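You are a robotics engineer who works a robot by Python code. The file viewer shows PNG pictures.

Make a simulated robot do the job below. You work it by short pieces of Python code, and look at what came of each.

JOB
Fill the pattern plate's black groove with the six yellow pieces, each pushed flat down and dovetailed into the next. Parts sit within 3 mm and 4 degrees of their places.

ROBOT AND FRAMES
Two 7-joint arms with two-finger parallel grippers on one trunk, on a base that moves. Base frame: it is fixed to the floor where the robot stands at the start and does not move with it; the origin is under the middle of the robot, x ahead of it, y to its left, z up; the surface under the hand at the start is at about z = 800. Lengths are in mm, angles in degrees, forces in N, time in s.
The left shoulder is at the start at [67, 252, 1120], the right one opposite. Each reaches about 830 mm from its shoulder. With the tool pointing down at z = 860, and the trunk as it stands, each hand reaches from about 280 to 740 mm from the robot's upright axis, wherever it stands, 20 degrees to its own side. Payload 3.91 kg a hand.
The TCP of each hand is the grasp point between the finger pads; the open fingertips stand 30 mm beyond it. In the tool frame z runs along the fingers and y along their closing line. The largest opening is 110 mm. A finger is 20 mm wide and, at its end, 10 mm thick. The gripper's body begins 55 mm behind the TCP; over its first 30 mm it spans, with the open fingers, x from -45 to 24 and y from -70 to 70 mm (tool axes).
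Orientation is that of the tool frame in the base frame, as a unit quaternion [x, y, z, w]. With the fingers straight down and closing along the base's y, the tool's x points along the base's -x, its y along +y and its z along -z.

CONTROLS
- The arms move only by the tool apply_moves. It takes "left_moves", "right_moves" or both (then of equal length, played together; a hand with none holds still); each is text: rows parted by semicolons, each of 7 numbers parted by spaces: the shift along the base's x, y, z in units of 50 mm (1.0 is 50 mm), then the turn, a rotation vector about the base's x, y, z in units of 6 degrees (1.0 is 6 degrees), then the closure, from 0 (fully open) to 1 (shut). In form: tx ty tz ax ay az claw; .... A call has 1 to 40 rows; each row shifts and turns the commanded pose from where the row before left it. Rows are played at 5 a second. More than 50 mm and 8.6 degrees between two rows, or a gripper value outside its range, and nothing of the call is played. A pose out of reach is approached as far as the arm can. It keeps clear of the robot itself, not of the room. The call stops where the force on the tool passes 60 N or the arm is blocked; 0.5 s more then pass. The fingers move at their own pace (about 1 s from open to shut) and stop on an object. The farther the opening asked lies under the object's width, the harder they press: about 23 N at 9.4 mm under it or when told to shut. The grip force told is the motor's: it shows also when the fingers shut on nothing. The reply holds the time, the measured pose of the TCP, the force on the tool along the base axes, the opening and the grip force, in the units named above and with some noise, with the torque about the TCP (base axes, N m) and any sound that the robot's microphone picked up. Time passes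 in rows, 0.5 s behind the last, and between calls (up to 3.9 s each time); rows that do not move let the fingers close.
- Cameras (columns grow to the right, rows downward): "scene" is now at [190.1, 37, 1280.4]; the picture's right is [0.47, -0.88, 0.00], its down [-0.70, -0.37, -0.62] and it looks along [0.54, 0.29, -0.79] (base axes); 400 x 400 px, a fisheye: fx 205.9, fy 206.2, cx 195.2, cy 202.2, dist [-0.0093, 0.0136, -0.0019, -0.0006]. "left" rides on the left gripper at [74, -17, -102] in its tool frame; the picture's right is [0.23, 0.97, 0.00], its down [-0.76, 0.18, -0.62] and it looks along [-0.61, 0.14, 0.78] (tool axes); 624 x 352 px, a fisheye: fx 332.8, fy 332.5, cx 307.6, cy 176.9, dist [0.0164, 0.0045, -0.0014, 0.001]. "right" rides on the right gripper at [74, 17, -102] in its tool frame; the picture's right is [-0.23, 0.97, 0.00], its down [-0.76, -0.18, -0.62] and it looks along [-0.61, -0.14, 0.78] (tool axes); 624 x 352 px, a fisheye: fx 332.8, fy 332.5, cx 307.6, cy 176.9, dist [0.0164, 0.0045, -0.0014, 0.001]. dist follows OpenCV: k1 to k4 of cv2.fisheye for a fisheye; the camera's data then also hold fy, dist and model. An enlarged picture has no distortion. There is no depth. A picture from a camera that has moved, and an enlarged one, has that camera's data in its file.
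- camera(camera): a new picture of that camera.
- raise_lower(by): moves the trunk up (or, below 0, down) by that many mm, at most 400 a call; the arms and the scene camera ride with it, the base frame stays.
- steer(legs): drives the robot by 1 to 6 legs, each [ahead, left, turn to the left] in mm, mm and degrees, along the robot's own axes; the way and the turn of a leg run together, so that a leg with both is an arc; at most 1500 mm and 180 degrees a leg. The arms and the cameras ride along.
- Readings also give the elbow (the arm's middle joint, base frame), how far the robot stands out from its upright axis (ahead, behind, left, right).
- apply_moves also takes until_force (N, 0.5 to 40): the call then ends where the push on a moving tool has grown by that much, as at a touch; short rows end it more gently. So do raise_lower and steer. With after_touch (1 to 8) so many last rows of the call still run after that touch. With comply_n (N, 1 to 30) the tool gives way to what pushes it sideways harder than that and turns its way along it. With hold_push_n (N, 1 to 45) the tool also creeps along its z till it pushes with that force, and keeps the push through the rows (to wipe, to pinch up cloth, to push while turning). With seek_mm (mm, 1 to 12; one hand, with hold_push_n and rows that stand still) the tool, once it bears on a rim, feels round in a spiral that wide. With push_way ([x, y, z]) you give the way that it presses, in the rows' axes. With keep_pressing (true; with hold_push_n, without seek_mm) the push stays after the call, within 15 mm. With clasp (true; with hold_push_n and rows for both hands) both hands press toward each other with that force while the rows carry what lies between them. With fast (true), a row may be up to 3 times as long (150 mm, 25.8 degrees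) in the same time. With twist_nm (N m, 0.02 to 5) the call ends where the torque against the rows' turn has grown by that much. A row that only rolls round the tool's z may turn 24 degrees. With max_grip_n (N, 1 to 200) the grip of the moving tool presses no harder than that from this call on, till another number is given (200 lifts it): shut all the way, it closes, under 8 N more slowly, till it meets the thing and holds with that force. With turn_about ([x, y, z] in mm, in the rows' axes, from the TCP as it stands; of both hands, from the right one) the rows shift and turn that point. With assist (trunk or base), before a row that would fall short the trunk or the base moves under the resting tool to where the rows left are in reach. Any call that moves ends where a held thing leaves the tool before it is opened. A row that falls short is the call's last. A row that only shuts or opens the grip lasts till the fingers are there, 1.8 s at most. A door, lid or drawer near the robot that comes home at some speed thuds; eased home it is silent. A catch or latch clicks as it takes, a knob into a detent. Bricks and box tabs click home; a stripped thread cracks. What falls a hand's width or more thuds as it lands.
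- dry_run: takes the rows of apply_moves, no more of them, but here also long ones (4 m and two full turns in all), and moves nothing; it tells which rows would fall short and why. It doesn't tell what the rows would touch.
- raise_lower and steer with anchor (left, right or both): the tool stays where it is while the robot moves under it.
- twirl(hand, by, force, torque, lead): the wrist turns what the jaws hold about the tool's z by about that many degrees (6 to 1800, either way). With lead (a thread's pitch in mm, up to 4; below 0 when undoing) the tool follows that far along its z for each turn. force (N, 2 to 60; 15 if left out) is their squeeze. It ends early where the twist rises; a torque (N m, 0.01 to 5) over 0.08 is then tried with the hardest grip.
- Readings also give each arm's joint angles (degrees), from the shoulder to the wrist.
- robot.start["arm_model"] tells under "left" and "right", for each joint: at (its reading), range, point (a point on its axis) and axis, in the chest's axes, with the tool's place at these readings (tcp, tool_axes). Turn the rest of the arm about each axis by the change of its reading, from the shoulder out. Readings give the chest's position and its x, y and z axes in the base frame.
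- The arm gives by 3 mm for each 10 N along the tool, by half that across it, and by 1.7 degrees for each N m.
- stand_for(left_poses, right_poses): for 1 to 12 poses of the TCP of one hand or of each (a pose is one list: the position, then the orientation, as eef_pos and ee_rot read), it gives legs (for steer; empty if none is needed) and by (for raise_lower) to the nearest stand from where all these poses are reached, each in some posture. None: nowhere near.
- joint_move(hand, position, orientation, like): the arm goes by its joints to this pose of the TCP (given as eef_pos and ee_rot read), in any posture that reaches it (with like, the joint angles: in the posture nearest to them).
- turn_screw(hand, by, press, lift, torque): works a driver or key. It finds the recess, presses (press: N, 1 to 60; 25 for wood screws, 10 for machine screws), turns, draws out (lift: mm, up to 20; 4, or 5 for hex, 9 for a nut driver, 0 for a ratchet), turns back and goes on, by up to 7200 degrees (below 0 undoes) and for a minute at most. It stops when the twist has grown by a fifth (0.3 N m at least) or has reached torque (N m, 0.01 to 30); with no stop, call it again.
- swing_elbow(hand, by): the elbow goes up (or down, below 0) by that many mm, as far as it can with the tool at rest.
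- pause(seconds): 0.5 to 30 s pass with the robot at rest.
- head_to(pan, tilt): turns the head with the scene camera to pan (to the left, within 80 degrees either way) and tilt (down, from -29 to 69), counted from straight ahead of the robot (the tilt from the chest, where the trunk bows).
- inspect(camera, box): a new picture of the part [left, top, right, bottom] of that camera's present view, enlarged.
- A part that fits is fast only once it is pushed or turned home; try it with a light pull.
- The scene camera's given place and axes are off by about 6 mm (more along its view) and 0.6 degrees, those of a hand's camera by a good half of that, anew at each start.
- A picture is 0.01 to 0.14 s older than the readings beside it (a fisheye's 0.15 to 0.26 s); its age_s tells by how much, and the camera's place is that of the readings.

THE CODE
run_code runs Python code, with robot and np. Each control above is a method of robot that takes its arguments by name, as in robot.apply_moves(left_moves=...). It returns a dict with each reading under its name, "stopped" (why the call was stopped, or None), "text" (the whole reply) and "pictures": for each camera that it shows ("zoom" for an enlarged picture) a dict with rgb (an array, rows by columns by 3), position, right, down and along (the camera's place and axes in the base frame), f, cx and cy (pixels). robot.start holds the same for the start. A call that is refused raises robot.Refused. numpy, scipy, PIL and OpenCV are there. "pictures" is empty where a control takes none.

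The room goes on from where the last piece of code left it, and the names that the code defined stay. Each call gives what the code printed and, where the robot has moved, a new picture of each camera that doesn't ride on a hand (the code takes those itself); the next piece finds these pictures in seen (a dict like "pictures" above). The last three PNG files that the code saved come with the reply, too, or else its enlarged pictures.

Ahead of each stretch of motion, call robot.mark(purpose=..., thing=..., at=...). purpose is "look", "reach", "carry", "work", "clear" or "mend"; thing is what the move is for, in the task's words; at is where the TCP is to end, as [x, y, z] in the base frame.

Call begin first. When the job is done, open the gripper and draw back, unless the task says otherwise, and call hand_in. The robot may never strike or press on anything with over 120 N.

Request:
begin()

```text
The code runs in /workdir/runs/start0.
clock: 0.0
left_eef_pos: [304.2, 348.4, 1130.8]
left_ee_rot: [0.0, 1.0, 0.0, 0.001]
left_force: [0.1, -1.4, 0.5]
left_moment: [0.01, 0.02, 0.01]
left_finger_gap: 109.9
left_finger_force: 0.2
left_joint angles: [35.0, 113.9, 24.5, 130.5, -51.5, 96.1, -133.4]
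left_elbow: [76.9, 551.5, 1266.5]
right_eef_pos: [430.2, 41.9, 1185.5]
right_ee_rot: [0.0, 1.0, -0.001, 0.0]
right_force: [-0.4, 0.3, -0.4]
right_moment: [-0.01, 0.03, 0.0]
right_finger_gap: 110.0
right_finger_force: 0.1
right_joint angles: [144.2, 3.1, -77.4, 79.0, -66.1, 107.4, -97.5]
right_elbow: [366.4, -239.8, 1274.7]
trunk travel left (down, up): [-384.0, 130.0]
robot x, y, heading: [2.4, 1.1, -0.2]
stands out: [477.0, 297.0, 631.0, 314.0]
chest position: [49.8, 1.4, 1128.3]
chest axes: [[0.881, 0.0, -0.4731], [0.0, 1.0, 0.0], [0.4731, 0.0, 0.881]]
head pan, tilt: [28.0, 52.0]
at 0 s; pictures: scene
```

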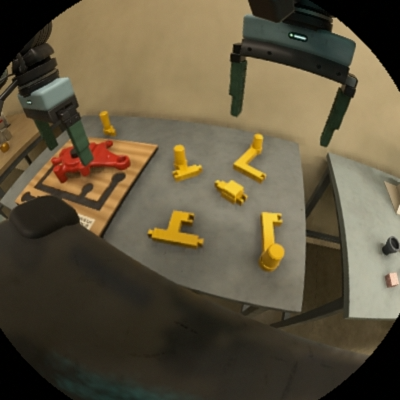

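```python
from PIL import Image
import json
print(robot.start.keys())
def save(p,name,scale=1):
    im=Image.fromarray(np.asarray(p['rgb']).astype(np.uint8))
    if scale!=1: im=im.resize((int(im.width*scale),int(im.height*scale)),Image.LANCZOS)
    im.save(name)
r=robot.camera(camera='scene'); S0=r['pictures']['scene']
print({k:v for k,v in S0.items() if k!='rgb'})
save(S0,'s0.png',2.5)
r=robot.camera(camera='left'); L0=r['pictures']['left']; save(L0,'l0.png',2)
r=robot.camera(camera='right'); R0=r['pictures']['right']; save(R0,'r0.png',2)
print({k:v for k,v in L0.items() if k!='rgb'})
print(robot.start['arm_model'])
```

```text
dict_keys(['stopped', 'text', 'clock', 'left_eef_pos', 'left_ee_rot', 'left_force', 'left_moment', 'left_finger_gap', 'left_finger_force', 'left_joint angles', 'left_elbow', 'right_eef_pos', 'right_ee_rot', 'right_force', 'right_moment', 'right_finger_gap', 'right_finger_force', 'right_joint angles', 'right_elbow', 'trunk travel left (down, up)', 'robot x, y, heading', 'stands out', 'chest position', 'chest axes', 'head pan, tilt', 'pictures', 'arm_model'])
{'position': array([ 190.1,   37. , 1280.4]), 'right': array([ 0.4697, -0.8828,  0.    ]), 'down': array([-0.6955, -0.3701, -0.6159]), 'along': array([ 0.5437,  0.2893, -0.7878]), 'f': 205.9, 'cx': 195.2, 'cy': 202.2, 'fy': 206.2, 'dist': array([-0.0093,  0.0136, -0.0019, -0.0006]), 'model': 'fisheye', 'age_s': 0.189}
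{'position': array([ 228.9,  328.8, 1229.7]), 'right': array([-2.281e-01,  9.736e-01,  1.000e-04]), 'down': array([0.7618, 0.1783, 0.6228]), 'along': array([ 0.6064,  0.1421, -0.7823]), 'f': 332.8, 'cx': 307.6, 'cy': 176.9, 'fy': 332.5, 'dist': array([ 0.0164,  0.0045, -0.0014,  0.001 ]), 'model': 'fisheye', 'age_s': 0.184}
{'left': {'at': [35.02, 113.86, 24.45, 130.53, -51.51, 96.06, -133.36], 'range': [[-66.0, 170.0], [-23.0, 147.0], [-147.0, 147.0], [2.0, 144.0], [-164.0, 164.0], [-115.0, 115.0], [-172.0, 172.0]], 'point': [[20.0, 182.0, 0.0], [20.0, 252.0, 0.0], [-3.2, 343.3, 33.1], [-41.4, 551.3, 135.2], [17.9, 498.0, 200.0], [133.3, 347.3, 287.2], [159.4, 347.3, 238.8]], 'axis': [[0.0, -1.0, 0.0], [0.819, 0.0, 0.5738], [0.2321, -0.9146, -0.3312], [0.8167, 0.3682, -0.4443], [-0.5523, 0.7216, -0.4174], [0.639, 0.6881, 0.344], [-0.4741, 0.0001, 0.8805]], 'slides': [False, False, False, False, False, False, False], 'tcp': [223.4, 347.3, 119.9], 'tool_axes': [[-0.8805, -0.002, -0.4741], [-0.0017, 1.0, -0.001], [0.4741, -0.0001, -0.8805]]}, 'right': {'at': [144.18, 3.13, -77.41, 79.02, -66.12, 107.36, -97.52], 'range': [[-66.0, 170.0], [-23.0, 147.0], [-147.0, 147.0], [2.0, 144.0], [-164.0, 164.0], [-115.0, 115.0], [-172.0, 172.0]], 'point': [[20.0, -182.0, 0.0], [20.0, -252.0, 0.0], [78.3, -257.4, 80.8], [210.1, -240.9, 274.6], [225.1, -155.1, 329.1], [218.5, 42.6, 396.3], [244.5, 42.6, 347.9]], 'axis': [[0.0, -1.0, 0.0], [0.8108, 0.0, -0.5853], [0.5844, -0.0545, 0.8096], [-0.7983, -0.2176, 0.5616], [-0.0315, 0.9463, 0.3218], [-0.8731, 0.1306, -0.4697], [0.4738, 0.0001, -0.8807]], 'slides': [False, False, False, False, False, False, False], 'tcp': [308.5, 42.6, 229.0], 'tool_axes': [[-0.8807, -0.0002, -0.4738], [-0.0002, 1.0, 0.0], [0.4738, 0.0001, -0.8807]]}}
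at 0 s; pictures: s0.png, l0.png, r0.png
```

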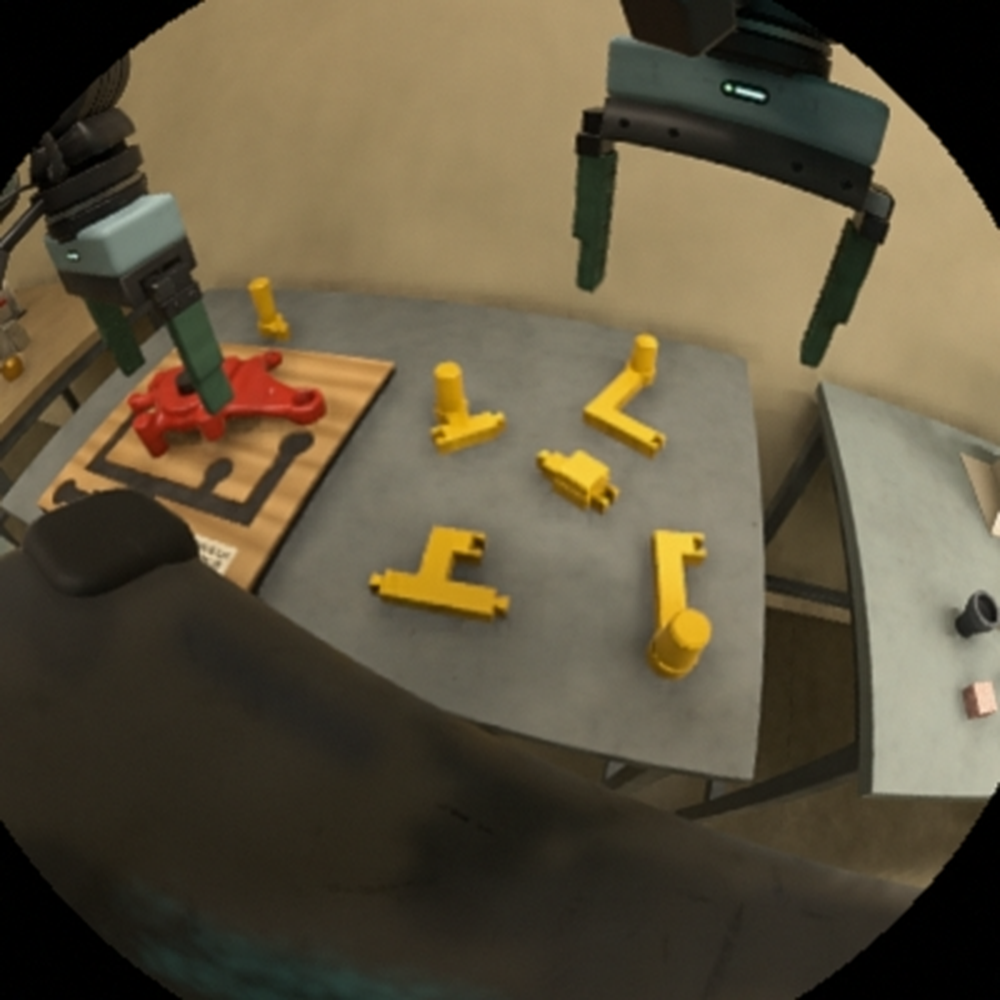

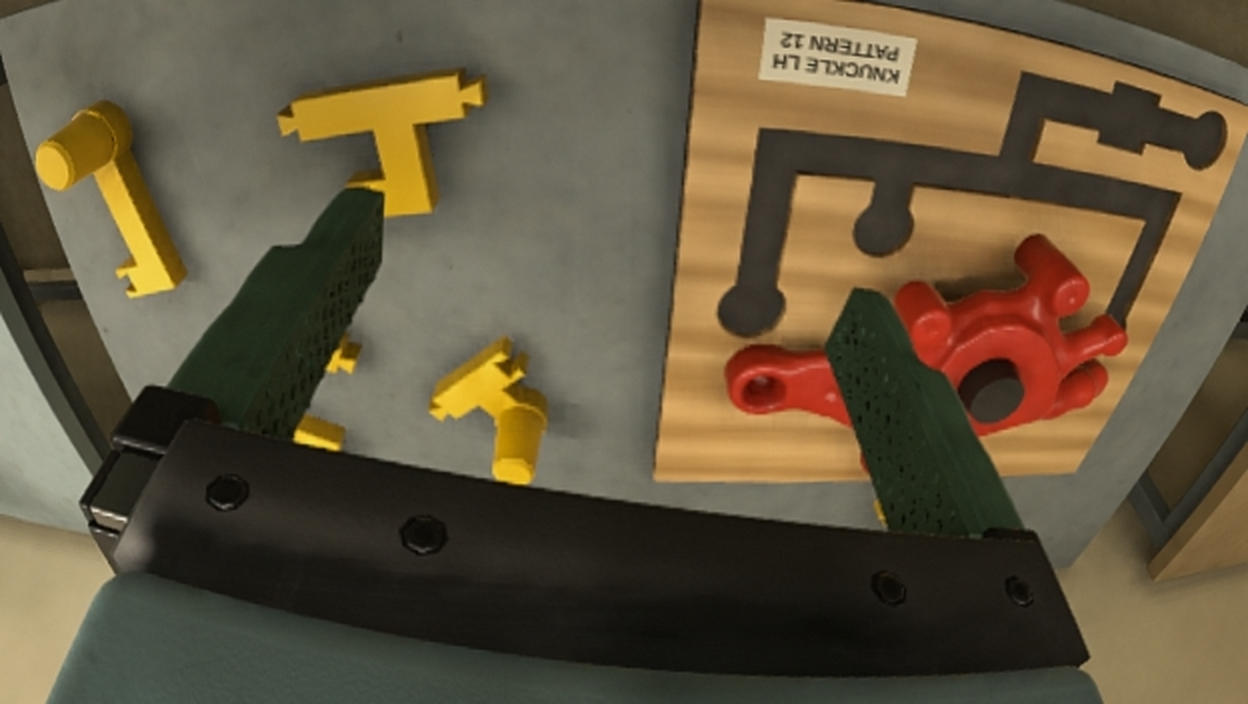

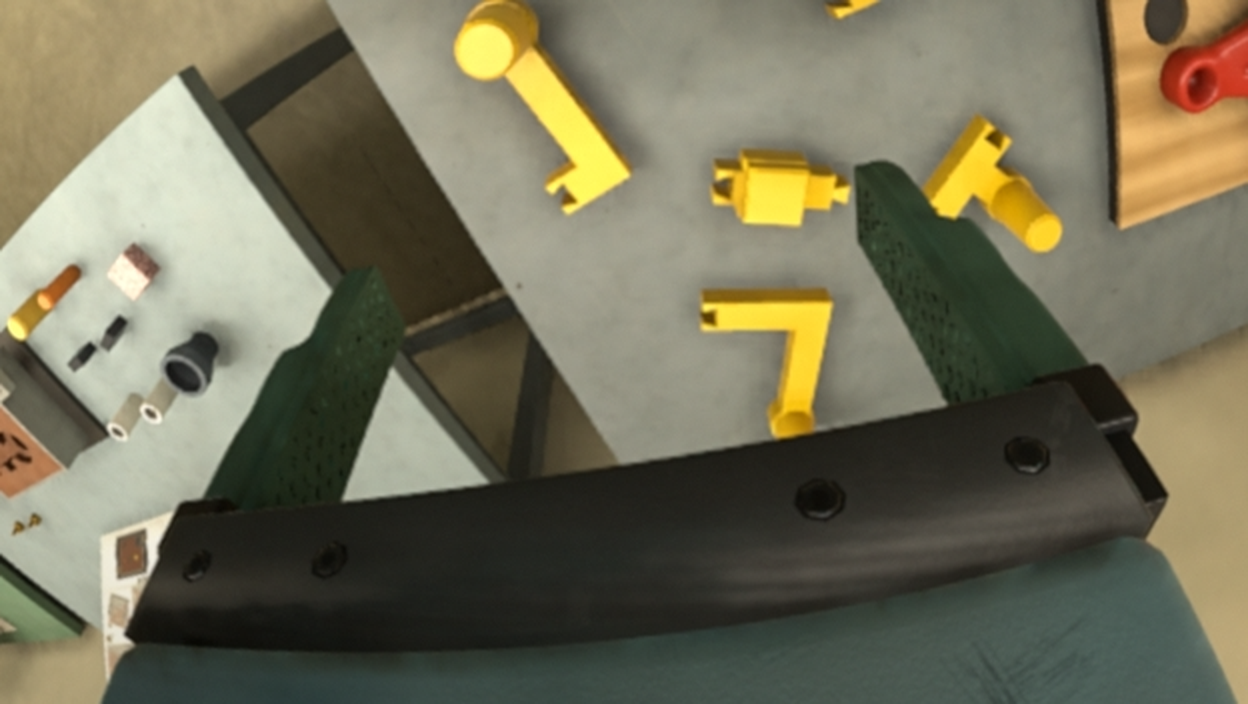

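```python
import cv2
def proj(p,X):
    X=np.asarray(X,float); d=X-np.asarray(p['position'])
    x=d@np.asarray(p['right']); y=d@np.asarray(p['down']); z=d@np.asarray(p['along'])
    fy=p.get('fy',p['f'])
    if p.get('model')=='fisheye':
        r=np.hypot(x,y); th=np.arctan2(r,z); k=p['dist']
        td=th*(1+k[0]*th**2+k[1]*th**4+k[2]*th**6+k[3]*th**8)
        s=td/np.maximum(r,1e-9)
        return np.stack([p['cx']+p['f']*x*s,p['cy']+fy*y*s],-1)
    zz=np.where(z>1e-6,z,1e-6)
    return np.stack([p['cx']+p['f']*x/zz,p['cy']+fy*y/zz],-1)
def ray(p,uv):
    u,v=uv; a=(u-p['cx'])/p['f']; b=(v-p['cy'])/p.get('fy',p['f'])
    if p.get('model')=='fisheye':
        td=np.hypot(a,b); th=td; k=p['dist']
        for i in range(20): th=td/(1+k[0]*th**2+k[1]*th**4+k[2]*th**6+k[3]*th**8)
        d=np.array([a/max(td,1e-9)*np.sin(th),b/max(td,1e-9)*np.sin(th),np.cos(th)])
    else: d=np.array([a,b,1.])
    d=d[0]*np.asarray(p['right'])+d[1]*np.asarray(p['down'])+d[2]*np.asarray(p['along'])
    return d/np.linalg.norm(d)
def hit(p,uv,z):
    d=ray(p,uv); o=np.asarray(p['position']); return o+d*(z-o[2])/d[2]
def tri(obs):
    A=np.zeros((3,3)); b=np.zeros(3)
    for p,uv in obs:
        d=ray(p,uv); M=np.eye(3)-np.outer(d,d); A+=M; b+=M@np.asarray(p['position'])
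    X=np.linalg.solve(A,b)
    return X,[np.round(proj(p,X)-np.array(uv),1) for p,uv in obs]
def zoom(cam,box,name=None):
    r=robot.inspect(camera=cam,box=box); p=r['pictures']['zoom']
    if name: save(p,name)
    return p
Z1=zoom('left',[320,0,624,250],'z1.png')
print({k:v for k,v in Z1.items() if k!='rgb'},Z1['rgb'].shape)
Z2=zoom('scene',[0,100,170,270],'z2.png')
Z3=zoom('scene',[135,120,305,290],'z3.png')
```

```text
{'position': array([ 228.9,  328.8, 1229.7]), 'right': array([-2.281e-01,  9.736e-01,  1.000e-04]), 'down': array([0.7618, 0.1783, 0.6228]), 'along': array([ 0.6064,  0.1421, -0.7823]), 'f': 406.7, 'cx': -15.5, 'cy': 425.6, 'age_s': 0.184} (624, 624, 3)
at 0 s; pictures: z1.png, z2.png, z3.png
```

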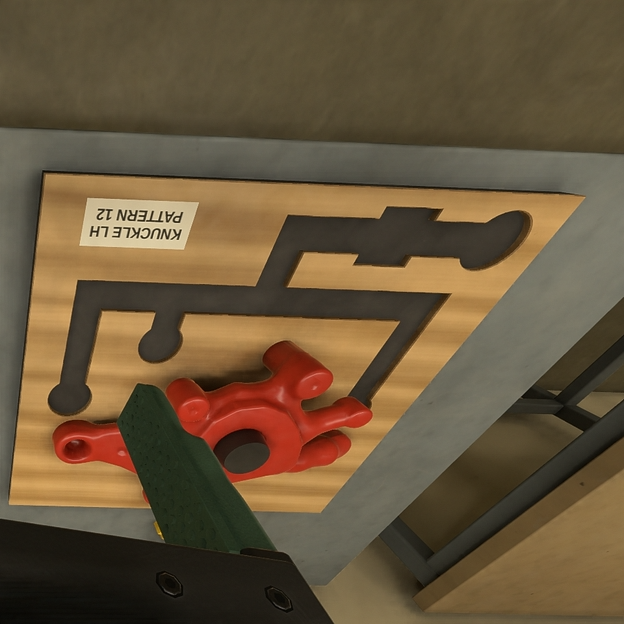

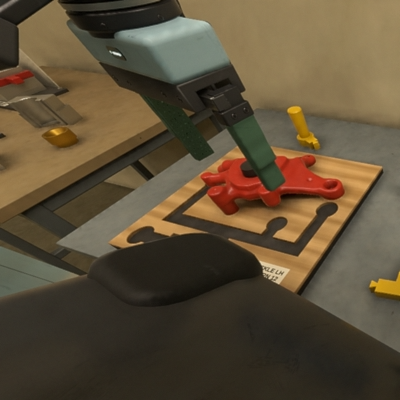

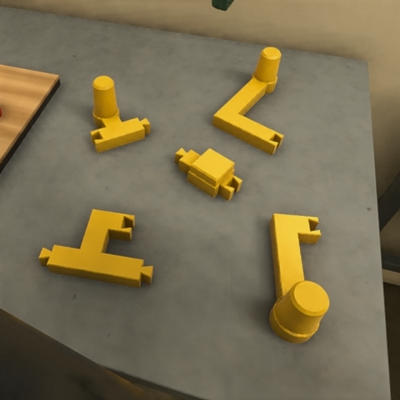

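```python
def zoomat(cam,P,X,half,name=None):
    uv=proj(P,X); H,W=P['rgb'].shape[:2]
    u=np.clip(uv[0],half,W-half); v=np.clip(uv[1],half,H-half)
    return zoom(cam,[int(u-half),int(v-half),int(u+half),int(v+half)],name)
ZS={}
ZS['T']=zoom('scene',[142,197,208,263])
ZS['Lbig']=zoom('scene',[240,208,306,274])
ZS['F']=zoom('scene',[198,158,264,224])
ZS['L2']=zoom('scene',[218,124,284,190])
ZS['t']=zoom('scene',[154,130,220,196])
ZS['S']=zoom('scene',[76,92,142,158])
def mont(ps,name,cols=3,size=520):
    rows=(len(ps)+cols-1)//cols
    M=Image.new('RGB',(cols*size,rows*size))
    for i,p in enumerate(ps):
        a=p['rgb'] if isinstance(p,dict) else p
        M.paste(Image.fromarray(np.asarray(a).astype(np.uint8)).resize((size,size),Image.LANCZOS),((i%cols)*size,(i//cols)*size))
    M.save(name)
mont(list(ZS.values()),'m1.png')
ZL={}
ZL['T']=zoom('left',[130,15,250,135])
ZL['Lbig']=zoom('left',[0,40,120,160])
ZL['t']=zoom('left',[195,155,299,259])
ZR={}
ZR['Lbig']=zoom('right',[215,0,325,110])
ZR['F']=zoom('right',[340,45,444,149])
ZR['L2']=zoom('right',[335,130,439,234])
ZR['t']=zoom('right',[445,40,549,144])
mont(list(ZL.values()),'m2.png',3,624)
mont(list(ZR.values()),'m3.png',2,624)
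```

```text
at 0 s; pictures: m1.png, m2.png, m3.png
```

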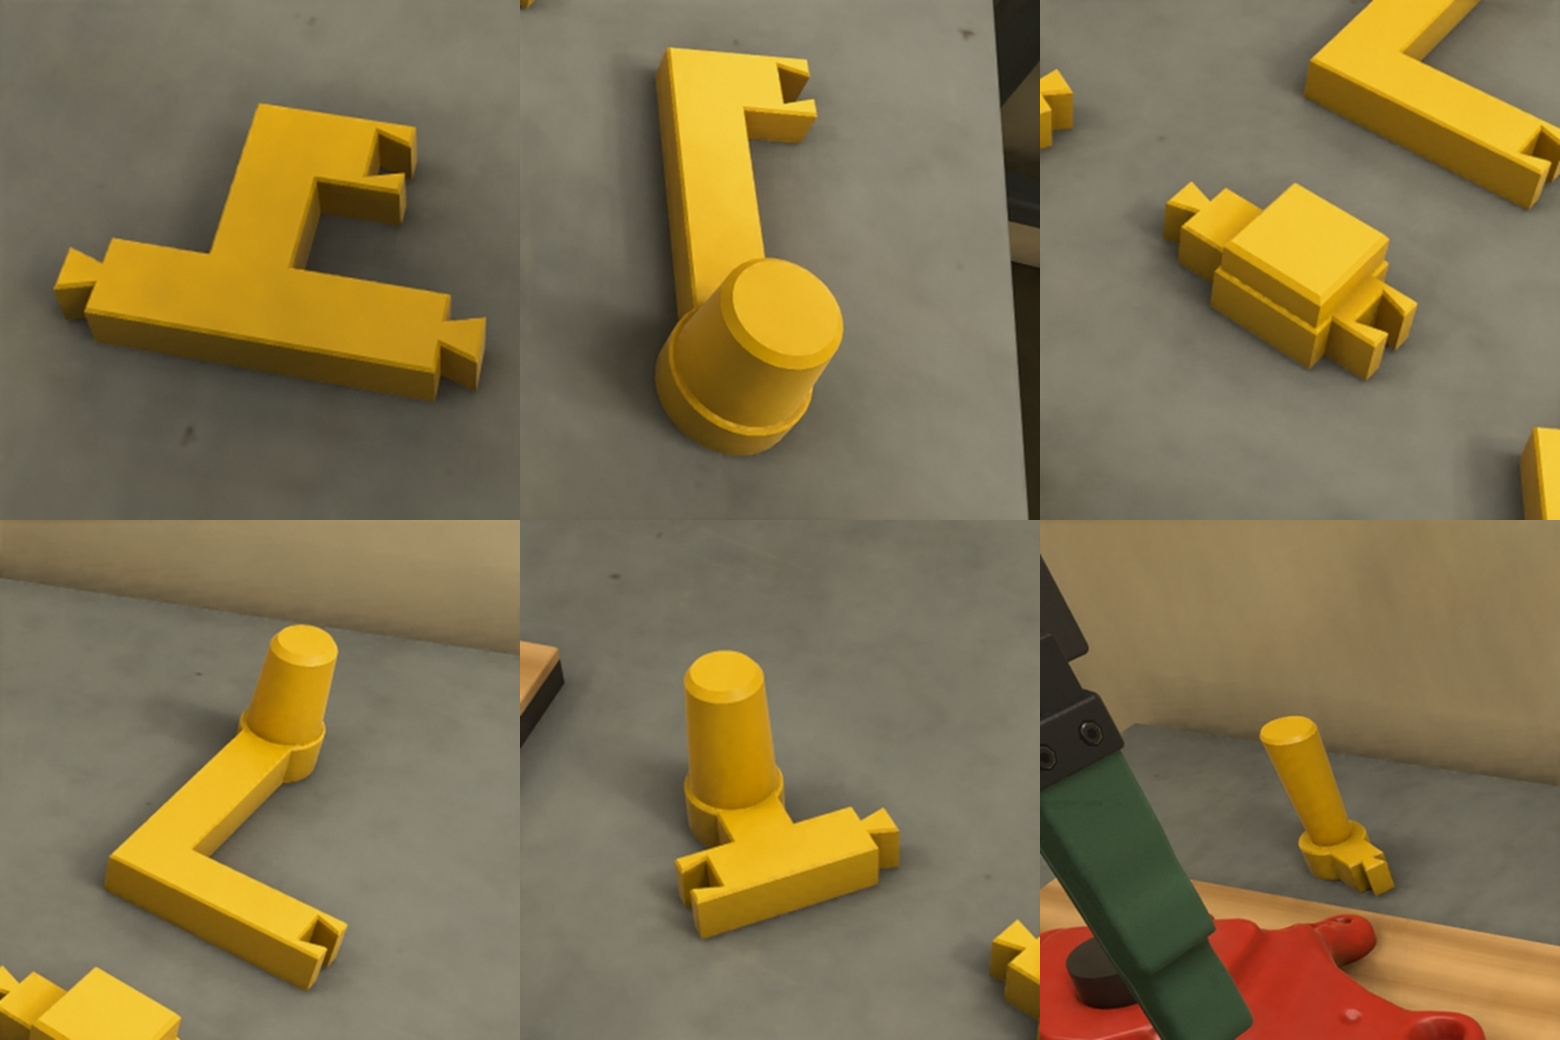

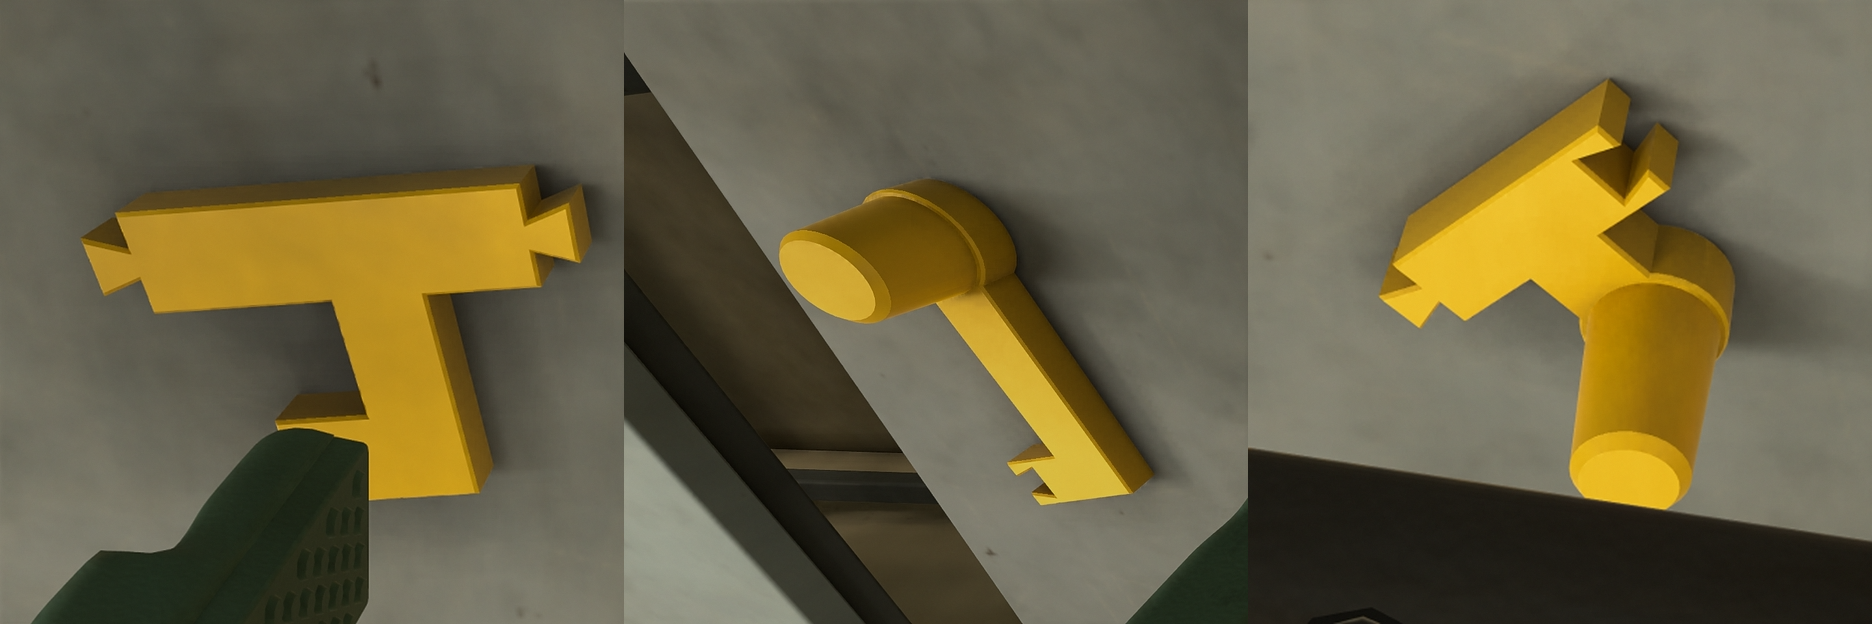

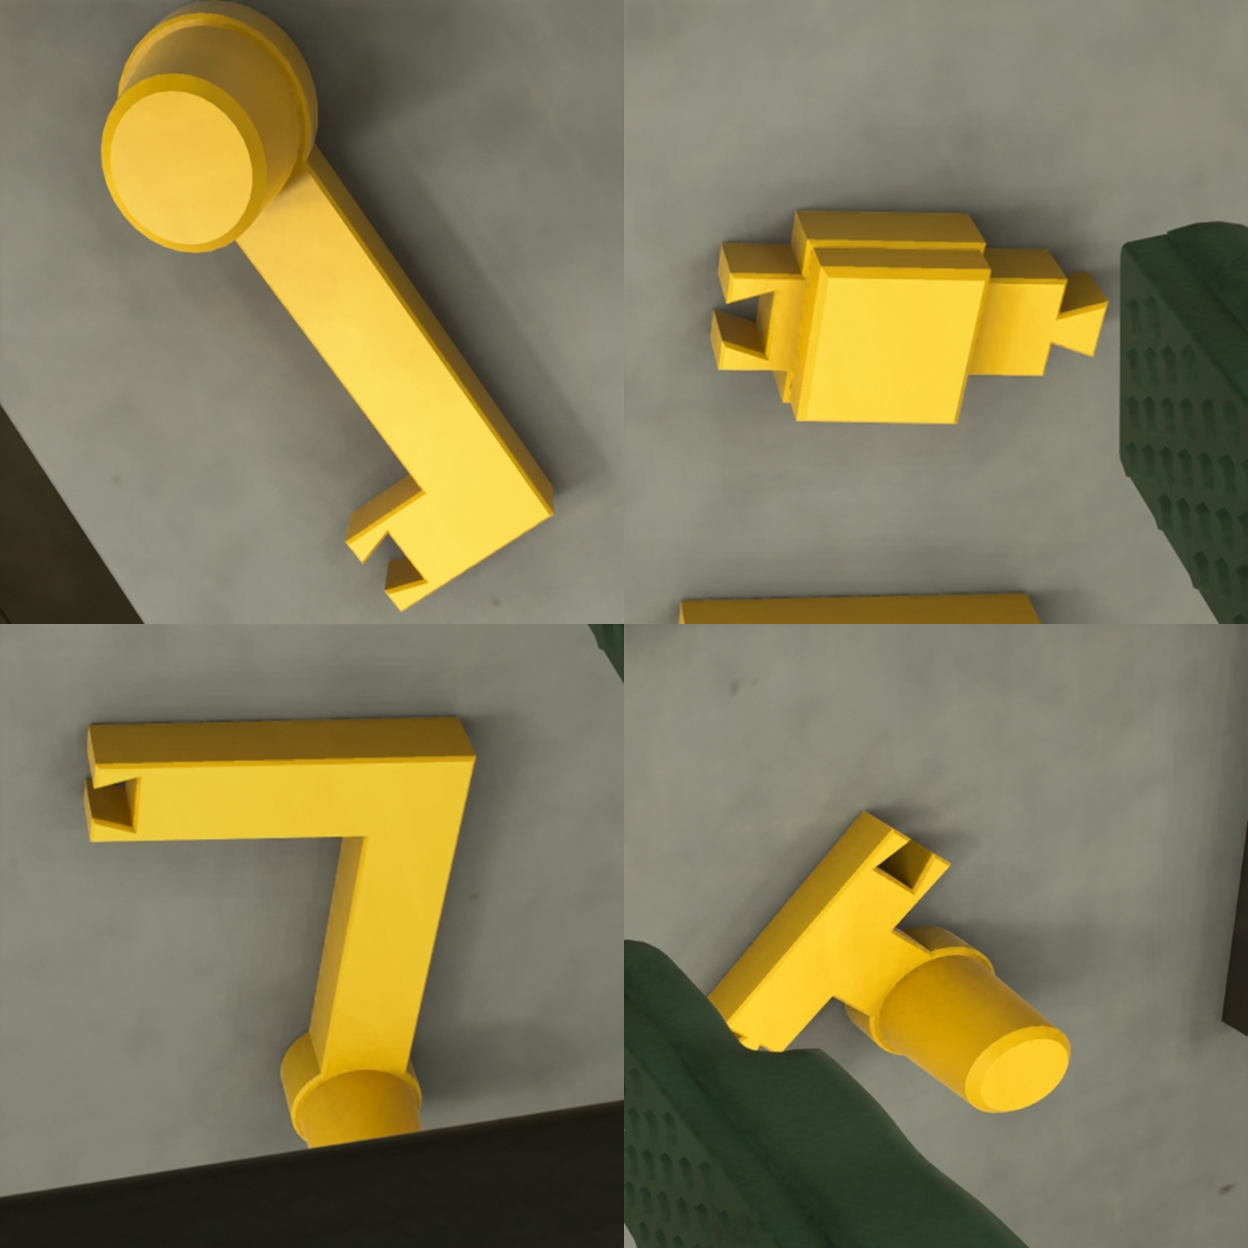

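```python
def sm(u,v): return ((u%520+.5)/1.3-.5,(v%520+.5)/1.3-.5)
def hm(u,v): return (u%624,v%624)
for a,b in [((437,370),(116,213)),((86,312),(519,184)),((113,239),(541,287)),((450,295),(154,312)),((435,401),(152,192)),((95,338),(533,165)),((260,103),(479,493)),((189,435),(373,73))]:
    print('T',tri([(ZS['T'],sm(*a)),(ZL['T'],hm(*b))]))
print('Lbig',tri([(ZS['Lbig'],sm(668,47)),(ZL['Lbig'],hm(1133,493)),(ZR['Lbig'],hm(553,514))]))
print('Lbig',tri([(ZS['Lbig'],sm(807,60)),(ZL['Lbig'],hm(1042,504)),(ZR['Lbig'],hm(402,611))]))
print('Lbig',tri([(ZL['Lbig'],hm(1133,493)),(ZR['Lbig'],hm(553,514))]))
print('t',tri([(ZS['t'],sm(697,905)),(ZL['t'],hm(1597,125)),(ZR['t'],hm(894,828))]))
print('t bot',tri([(ZS['t'],sm(703,939)),(ZL['t'],hm(1609,78)),(ZR['t'],hm(865,810))]))
def ortho(p,z,xr,yr,s=2.0):
    # picture: up=+x, left=+y
    xs=np.arange(xr[1],xr[0],-1/s); ys=np.arange(yr[1],yr[0],-1/s)
    X,Y=np.meshgrid(xs,ys,indexing='ij')
    uv=proj(p,np.stack([X,Y,np.full_like(X,z)],-1)).astype(np.float32)
    return cv2.remap(np.asarray(p['rgb']).astype(np.uint8),uv[...,0],uv[...,1],cv2.INTER_CUBIC)
def grid(im,xr,yr,s,step=50):
    im=im.copy()
    for x in range(int(np.ceil(xr[0]/step)*step),int(xr[1])+1,step):
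        r=int(round((xr[1]-x)*s)); cv2.line(im,(0,r),(im.shape[1],r),(0,255,255),1); cv2.putText(im,str(x),(2,r-2),0,.45,(255,255,255),1)
    for y in range(int(np.ceil(yr[0]/step)*step),int(yr[1])+1,step):
        c=int(round((yr[1]-y)*s)); cv2.line(im,(c,0),(c,im.shape[0]),(0,255,255),1); cv2.putText(im,str(y),(c+2,12),0,.45,(255,255,255),1)
    return im
xr=(100,850); yr=(-150,850)
Image.fromarray(grid(ortho(S0,815,xr,yr,1.3),xr,yr,1.3)).save('o1.png')
Image.fromarray(grid(ortho(L0,815,xr,yr,1.3),xr,yr,1.3)).save('o2.png')
xr=(100,600); yr=(330,850)
Image.fromarray(grid(ortho(Z1,815,xr,yr,2.3),xr,yr,2.3)).save('o3.png')
```

```text
T (array([391.97514553, 139.29338158, 811.71257751]), [array([-2.1,  3.8]), array([-0.9,  6.4])])
T (array([356.56337341, 255.22770076, 809.28538133]), [array([-1.7,  2.5]), array([-0.9,  4.6])])
T (array([385.17773803, 264.01225463, 808.54193717]), [array([-1.1,  1.8]), array([-0.7,  3.1])])
T (array([419.09624364, 148.09594555, 812.42236518]), [array([-1.2,  2.3]), array([-0.6,  3.8])])
T (array([392.16298126, 139.89311275, 787.27054843]), [array([-1.9,  3.5]), array([-0.8,  5.9])])
T (array([356.30109414, 255.53712958, 789.73029137]), [array([-2.1,  3.1]), array([-1.2,  5.6])])
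T (array([459.78590619, 249.21216113, 808.63040708]), [array([-0.8,  1.5]), array([-0.5,  2.5])])
T (array([341.96211274, 207.15839608, 788.38413867]), [array([-2.2,  3.4]), array([-1. ,  6.2])])
Lbig (array([561.13616171,  24.67979975, 819.08185841]), [array([-7.3,  3.5]), array([-4.8, -2. ]), array([ 0.3, 14.1])])
Lbig (array([582.60523683, -30.67470572, 818.72345175]), [array([-7.7,  4.1]), array([-5.1, -1.4]), array([ 0.5, 13.3])])
Lbig (array([558.84107928,  26.8338983 , 819.59163065]), [array([-2.3, -4.1]), array([5.5, 6.6])])
t (array([564.06440444, 313.2370745 , 818.61966206]), [array([-9.7, -2.2]), array([-5.8, -6.8]), array([-10.5,  11. ])])
t bot (array([564.68405313, 313.44805697, 796.41414772]), [array([-10.8,  -1.3]), array([-6.8, -5.6]), array([-10.8,  12.1])])
at 0 s; pictures: o1.png, o2.png, o3.png
```

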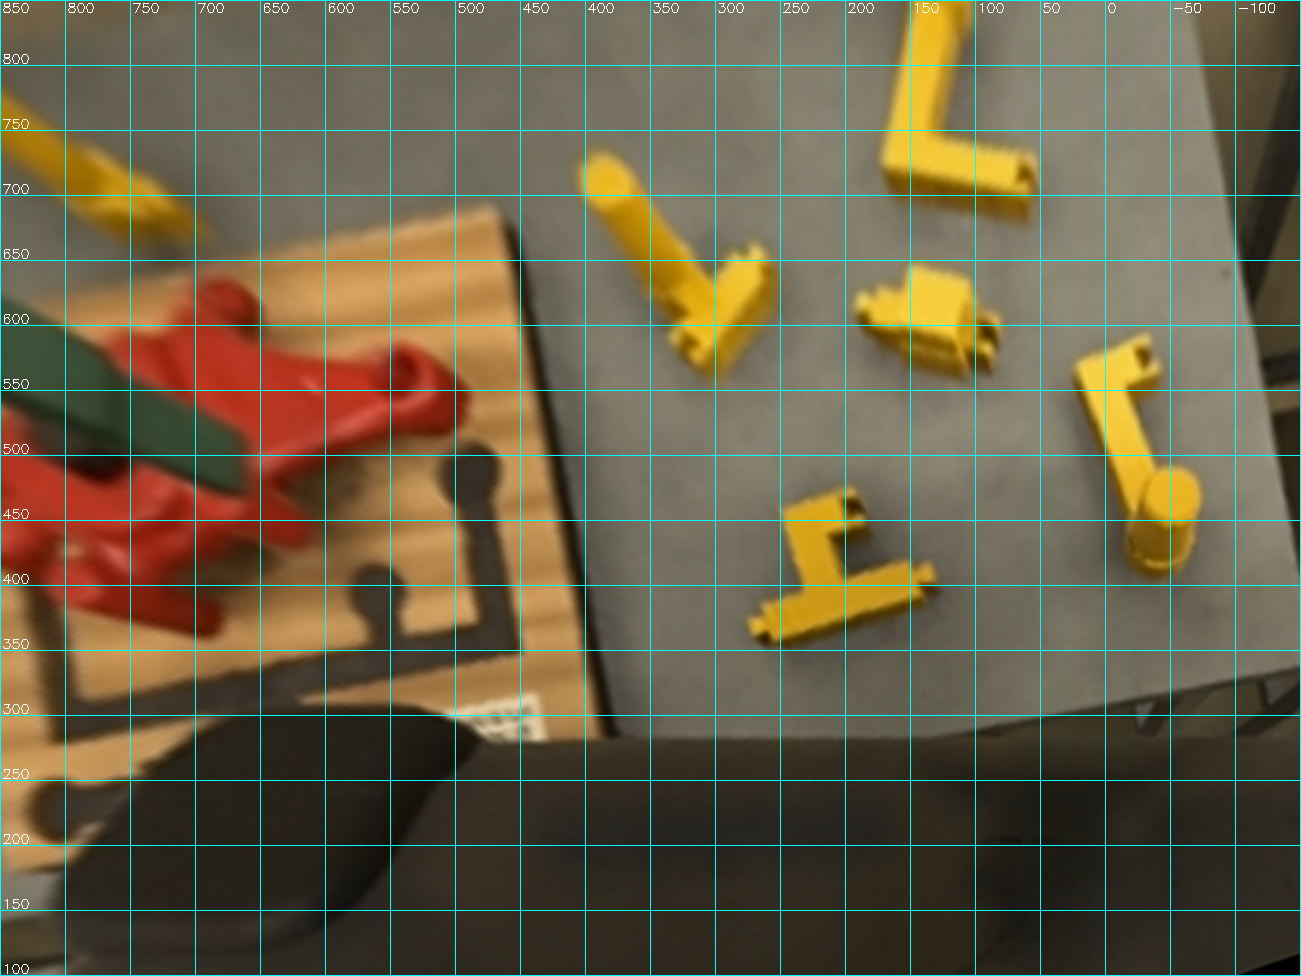

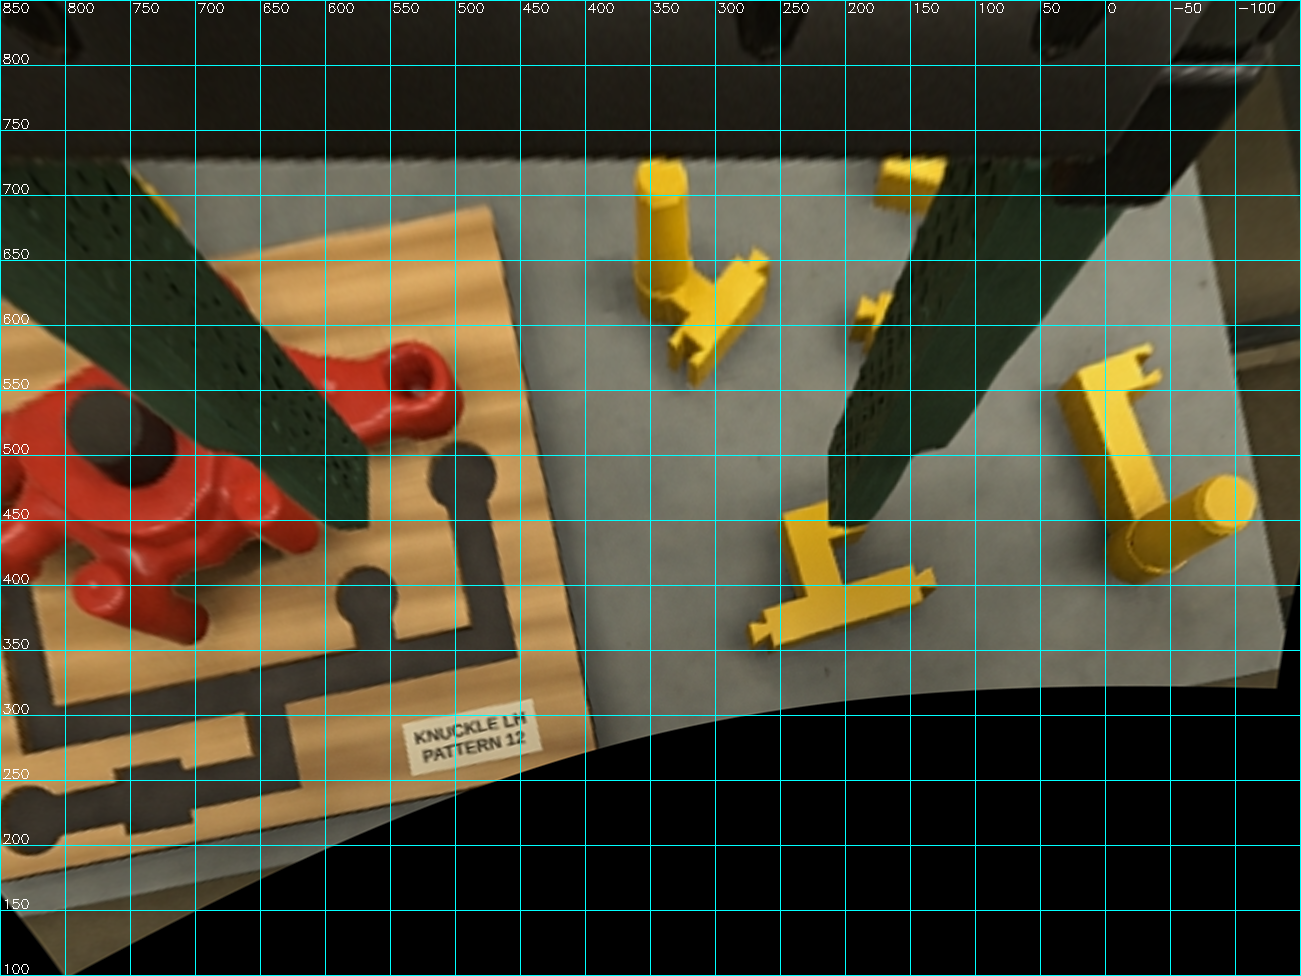

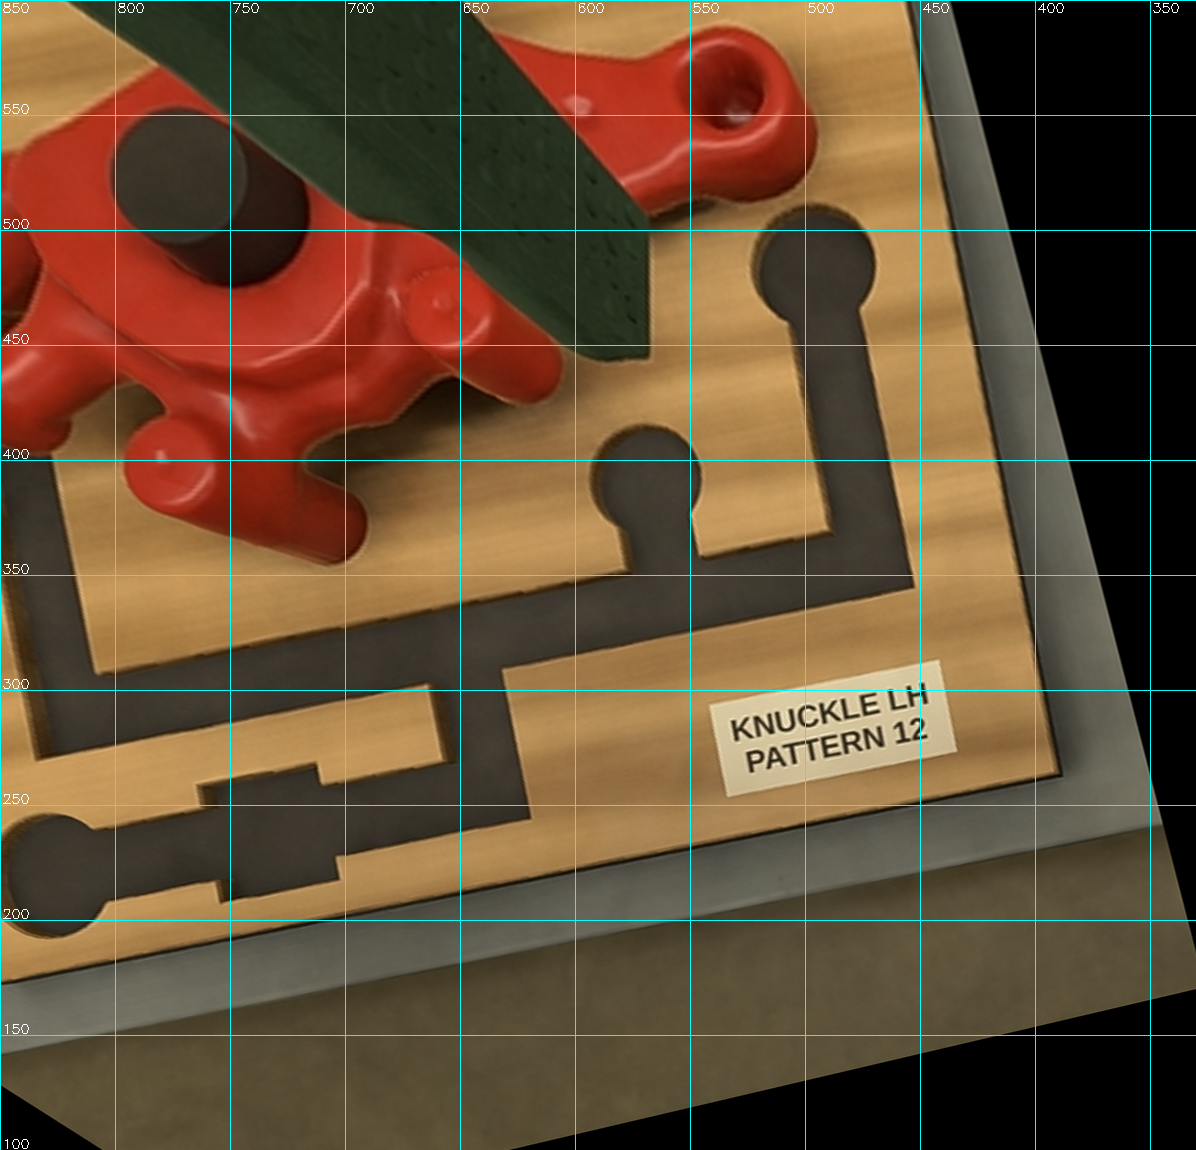

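```python
def og(p,z,c,half=100,s=3.1,step=20):
    xr=(c[0]-half,c[0]+half); yr=(c[1]-half,c[1]+half)
    return grid(ortho(p,z,xr,yr,s),xr,yr,s,step)
zt=816
def show(name,P,pts,z=zt):
    W=[hit(P,q,z)[:2] for q in pts]
    print(name)
    for i,w in enumerate(W):
        d=W[(i+1)%len(W)]-w
        print('  ',np.round(w,1),'len %.1f ang %.1f'%(np.linalg.norm(d),np.degrees(np.arctan2(d[1],d[0]))))
    return W
show('T L',ZL['T'],[(116,213),(519,184),(527,222),(568,202),(580,263),(532,250),(541,287),(427,295),(479,493),(369,418),(332,301),(154,312),(141,278),(105,295),(82,238),(131,252)])
show('T S',ZS['T'],[sm(*q) for q in [(86,312),(437,370),(450,295),(288,268),(317,183),(405,194),(404,173),(366,177),(377,130),(411,146),(416,127),(260,103),(210,253),(113,239)]])
show('Lbig R',ZR['Lbig'],[(308,160),(553,514),(402,611),(386,590),(428,582),(389,531),(362,563),(346,542),(425,491),(236,241)])
show('F R',ZR['F'],[hm(*q) for q in [(731,273),(804,240),(985,243),(1064,279),(1056,318),(1108,301),(1093,356),(1050,342),(1043,376),(719,370),(723,340),(767,358),(776,291),(727,303)]])
show('L2 R',ZR['L2'],[hm(*q) for q in [(94,764),(475,756),(408,1072),(322,1072),(362,837),(91,842),(92,818),(133,828),(137,779),(94,787)]])
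show('t L',ZL['t'],[hm(*q) for q in [(1597,125),(1622,146),(1573,161),(1624,204),(1644,168),(1670,188),(1598,235),(1648,275),(1581,318),(1531,280),(1465,321),(1440,302),(1420,328),(1380,296),(1422,288),(1392,263)]])
ZG=[zoom('left',[350,50,454,154]),zoom('left',[350,90,454,194]),zoom('left',[470,20,574,124]),zoom('left',[540,30,624,114]),zoom('left',[530,85,624,179]),zoom('scene',[10,160,76,226])]
mont(ZG,'m1.png',3,624)
ZS['S2']=zoom('scene',[90,106,124,140])
ZS['G1']=zoom('scene',[66,160,132,226]); ZS['G2']=zoom('scene',[40,130,106,196]);ZS['G3']=zoom('scene',[100,130,166,196])
mont([ZS['S2'],ZS['G1'],ZS['G2'],ZS['G3']],'m2.png',2,624)
```

```text
T L
   [388.4 141.7] len 120.2 ang 107.0
   [353.2 256.6] len 10.6 ang 16.9
   [363.3 259.7] len 14.0 ang 126.7
   [355.  270.9] len 17.4 ang 17.3
   [371.6 276.1] len 14.4 ang -92.1
   [371.1 261.7] len 11.0 ang 18.8
   [381.4 265.3] len 35.3 ang -72.9
   [391.8 231.6] len 65.9 ang 16.9
   [454.8 250.7] len 40.7 ang -117.3
   [436.2 214.6] len 37.6 ang -162.6
   [400.3 203.3] len 55.7 ang -73.4
   [416.2 149.9] len 10.3 ang -163.6
   [406.4 147. ] len 13.7 ang -55.0
   [414.2 135.8] len 16.8 ang -163.5
   [398.1 131.1] len 13.8 ang 86.2
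   [399.1 144.8] len 11.1 ang -163.5
T S
   [355.5 252.2] len 119.5 ang -72.2
   [392.1 138.4] len 28.0 ang 18.6
   [418.6 147.3] len 56.3 ang 107.4
   [401.8 201. ] len 35.5 ang 14.1
   [436.2 209.7] len 31.7 ang -70.3
   [446.8 179.8] len 8.9 ang 30.7
   [454.4 184.4] len 13.7 ang 125.2
   [446.6 195.5] len 20.7 ang 18.1
   [466.2 201.9] len 14.3 ang -91.5
   [465.9 187.7] len 8.6 ang 15.9
   [474.1 190. ] len 58.7 ang 107.4
   [456.5 246. ] len 64.9 ang -163.7
   [394.2 227.8] len 34.6 ang 108.8
   [383.1 260.5] len 28.8 ang -163.2
Lbig R
   [442.8 -18.4] len 123.1 ang 20.8
   [557.9  25.4] len 59.4 ang -68.9
   [579.3 -30. ] len 8.9 ang -160.1
   [570.9 -33.1] len 14.1 ang 88.4
   [571.3 -19. ] len 21.1 ang -159.2
   [551.5 -26.5] len 14.3 ang -53.5
   [560. -38.] len 8.6 ang -160.1
   [552.  -40.9] len 30.8 ang 110.1
   [541.4 -11.9] len 89.4 ang -158.5
   [458.2 -44.7] len 30.4 ang 120.3
F R
   [566.9  90.9] len 21.7 ang 103.1
   [562. 112.] len 50.7 ang 75.8
   [574.4 161.2] len 26.6 ang 53.5
   [590.2 182.6] len 11.7 ang -11.9
   [601.7 180.2] len 14.7 ang 97.4
   [599.8 194.8] len 16.9 ang -14.5
   [616.2 190.5] len 14.2 ang -121.1
   [608.9 178.4] len 10.7 ang -11.9
   [619.3 176.2] len 95.5 ang -104.3
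   [595.7  83.6] len 9.4 ang 165.2
   [586.6  86. ] len 14.5 ang 54.1
   [595.1  97.8] len 20.5 ang 166.1
   [575.2 102.7] len 14.1 ang -88.4
   [575.6  88.6] len 8.9 ang 165.2
L2 R
   [687.5  60.1] len 116.3 ang 78.3
   [711.1 174. ] len 133.4 ang -11.1
   [842.  148.2] len 30.2 ang -103.2
   [835.1 118.9] len 102.6 ang 168.9
   [734.4 138.6] len 85.6 ang -101.9
   [716.9  54.8] len 9.4 ang 169.6
   [707.6  56.5] len 13.8 ang 60.5
   [714.4  68.5] len 18.8 ang 168.6
   [696.   72.2] len 13.4 ang -90.2
   [696.   58.9] len 8.6 ang 171.6
t L
   [568.3 315. ] len 9.8 ang 52.7
   [574.3 322.8] len 15.5 ang -56.1
   [582.9 309.9] len 20.7 ang 51.9
   [595.8 326.3] len 15.3 ang 165.7
   [580.9 330. ] len 10.1 ang 55.5
   [586.7 338.4] len 29.1 ang -38.2
   [609.5 320.4] len 20.8 ang 52.8
   [622.1 337. ] len 28.5 ang -37.8
   [644.6 319.5] len 20.7 ang -127.0
   [632.2 303. ] len 28.2 ang -39.4
   [654.  285.1] len 10.3 ang -128.3
   [647.6 277. ] len 13.6 ang -22.5
   [660.1 271.9] len 16.7 ang -130.7
   [649.2 259.2] len 13.7 ang 117.2
   [643.  271.3] len 12.5 ang -131.4
   [634.7 261.9] len 85.0 ang 141.3
at 0 s; pictures: m1.png, m2.png
```

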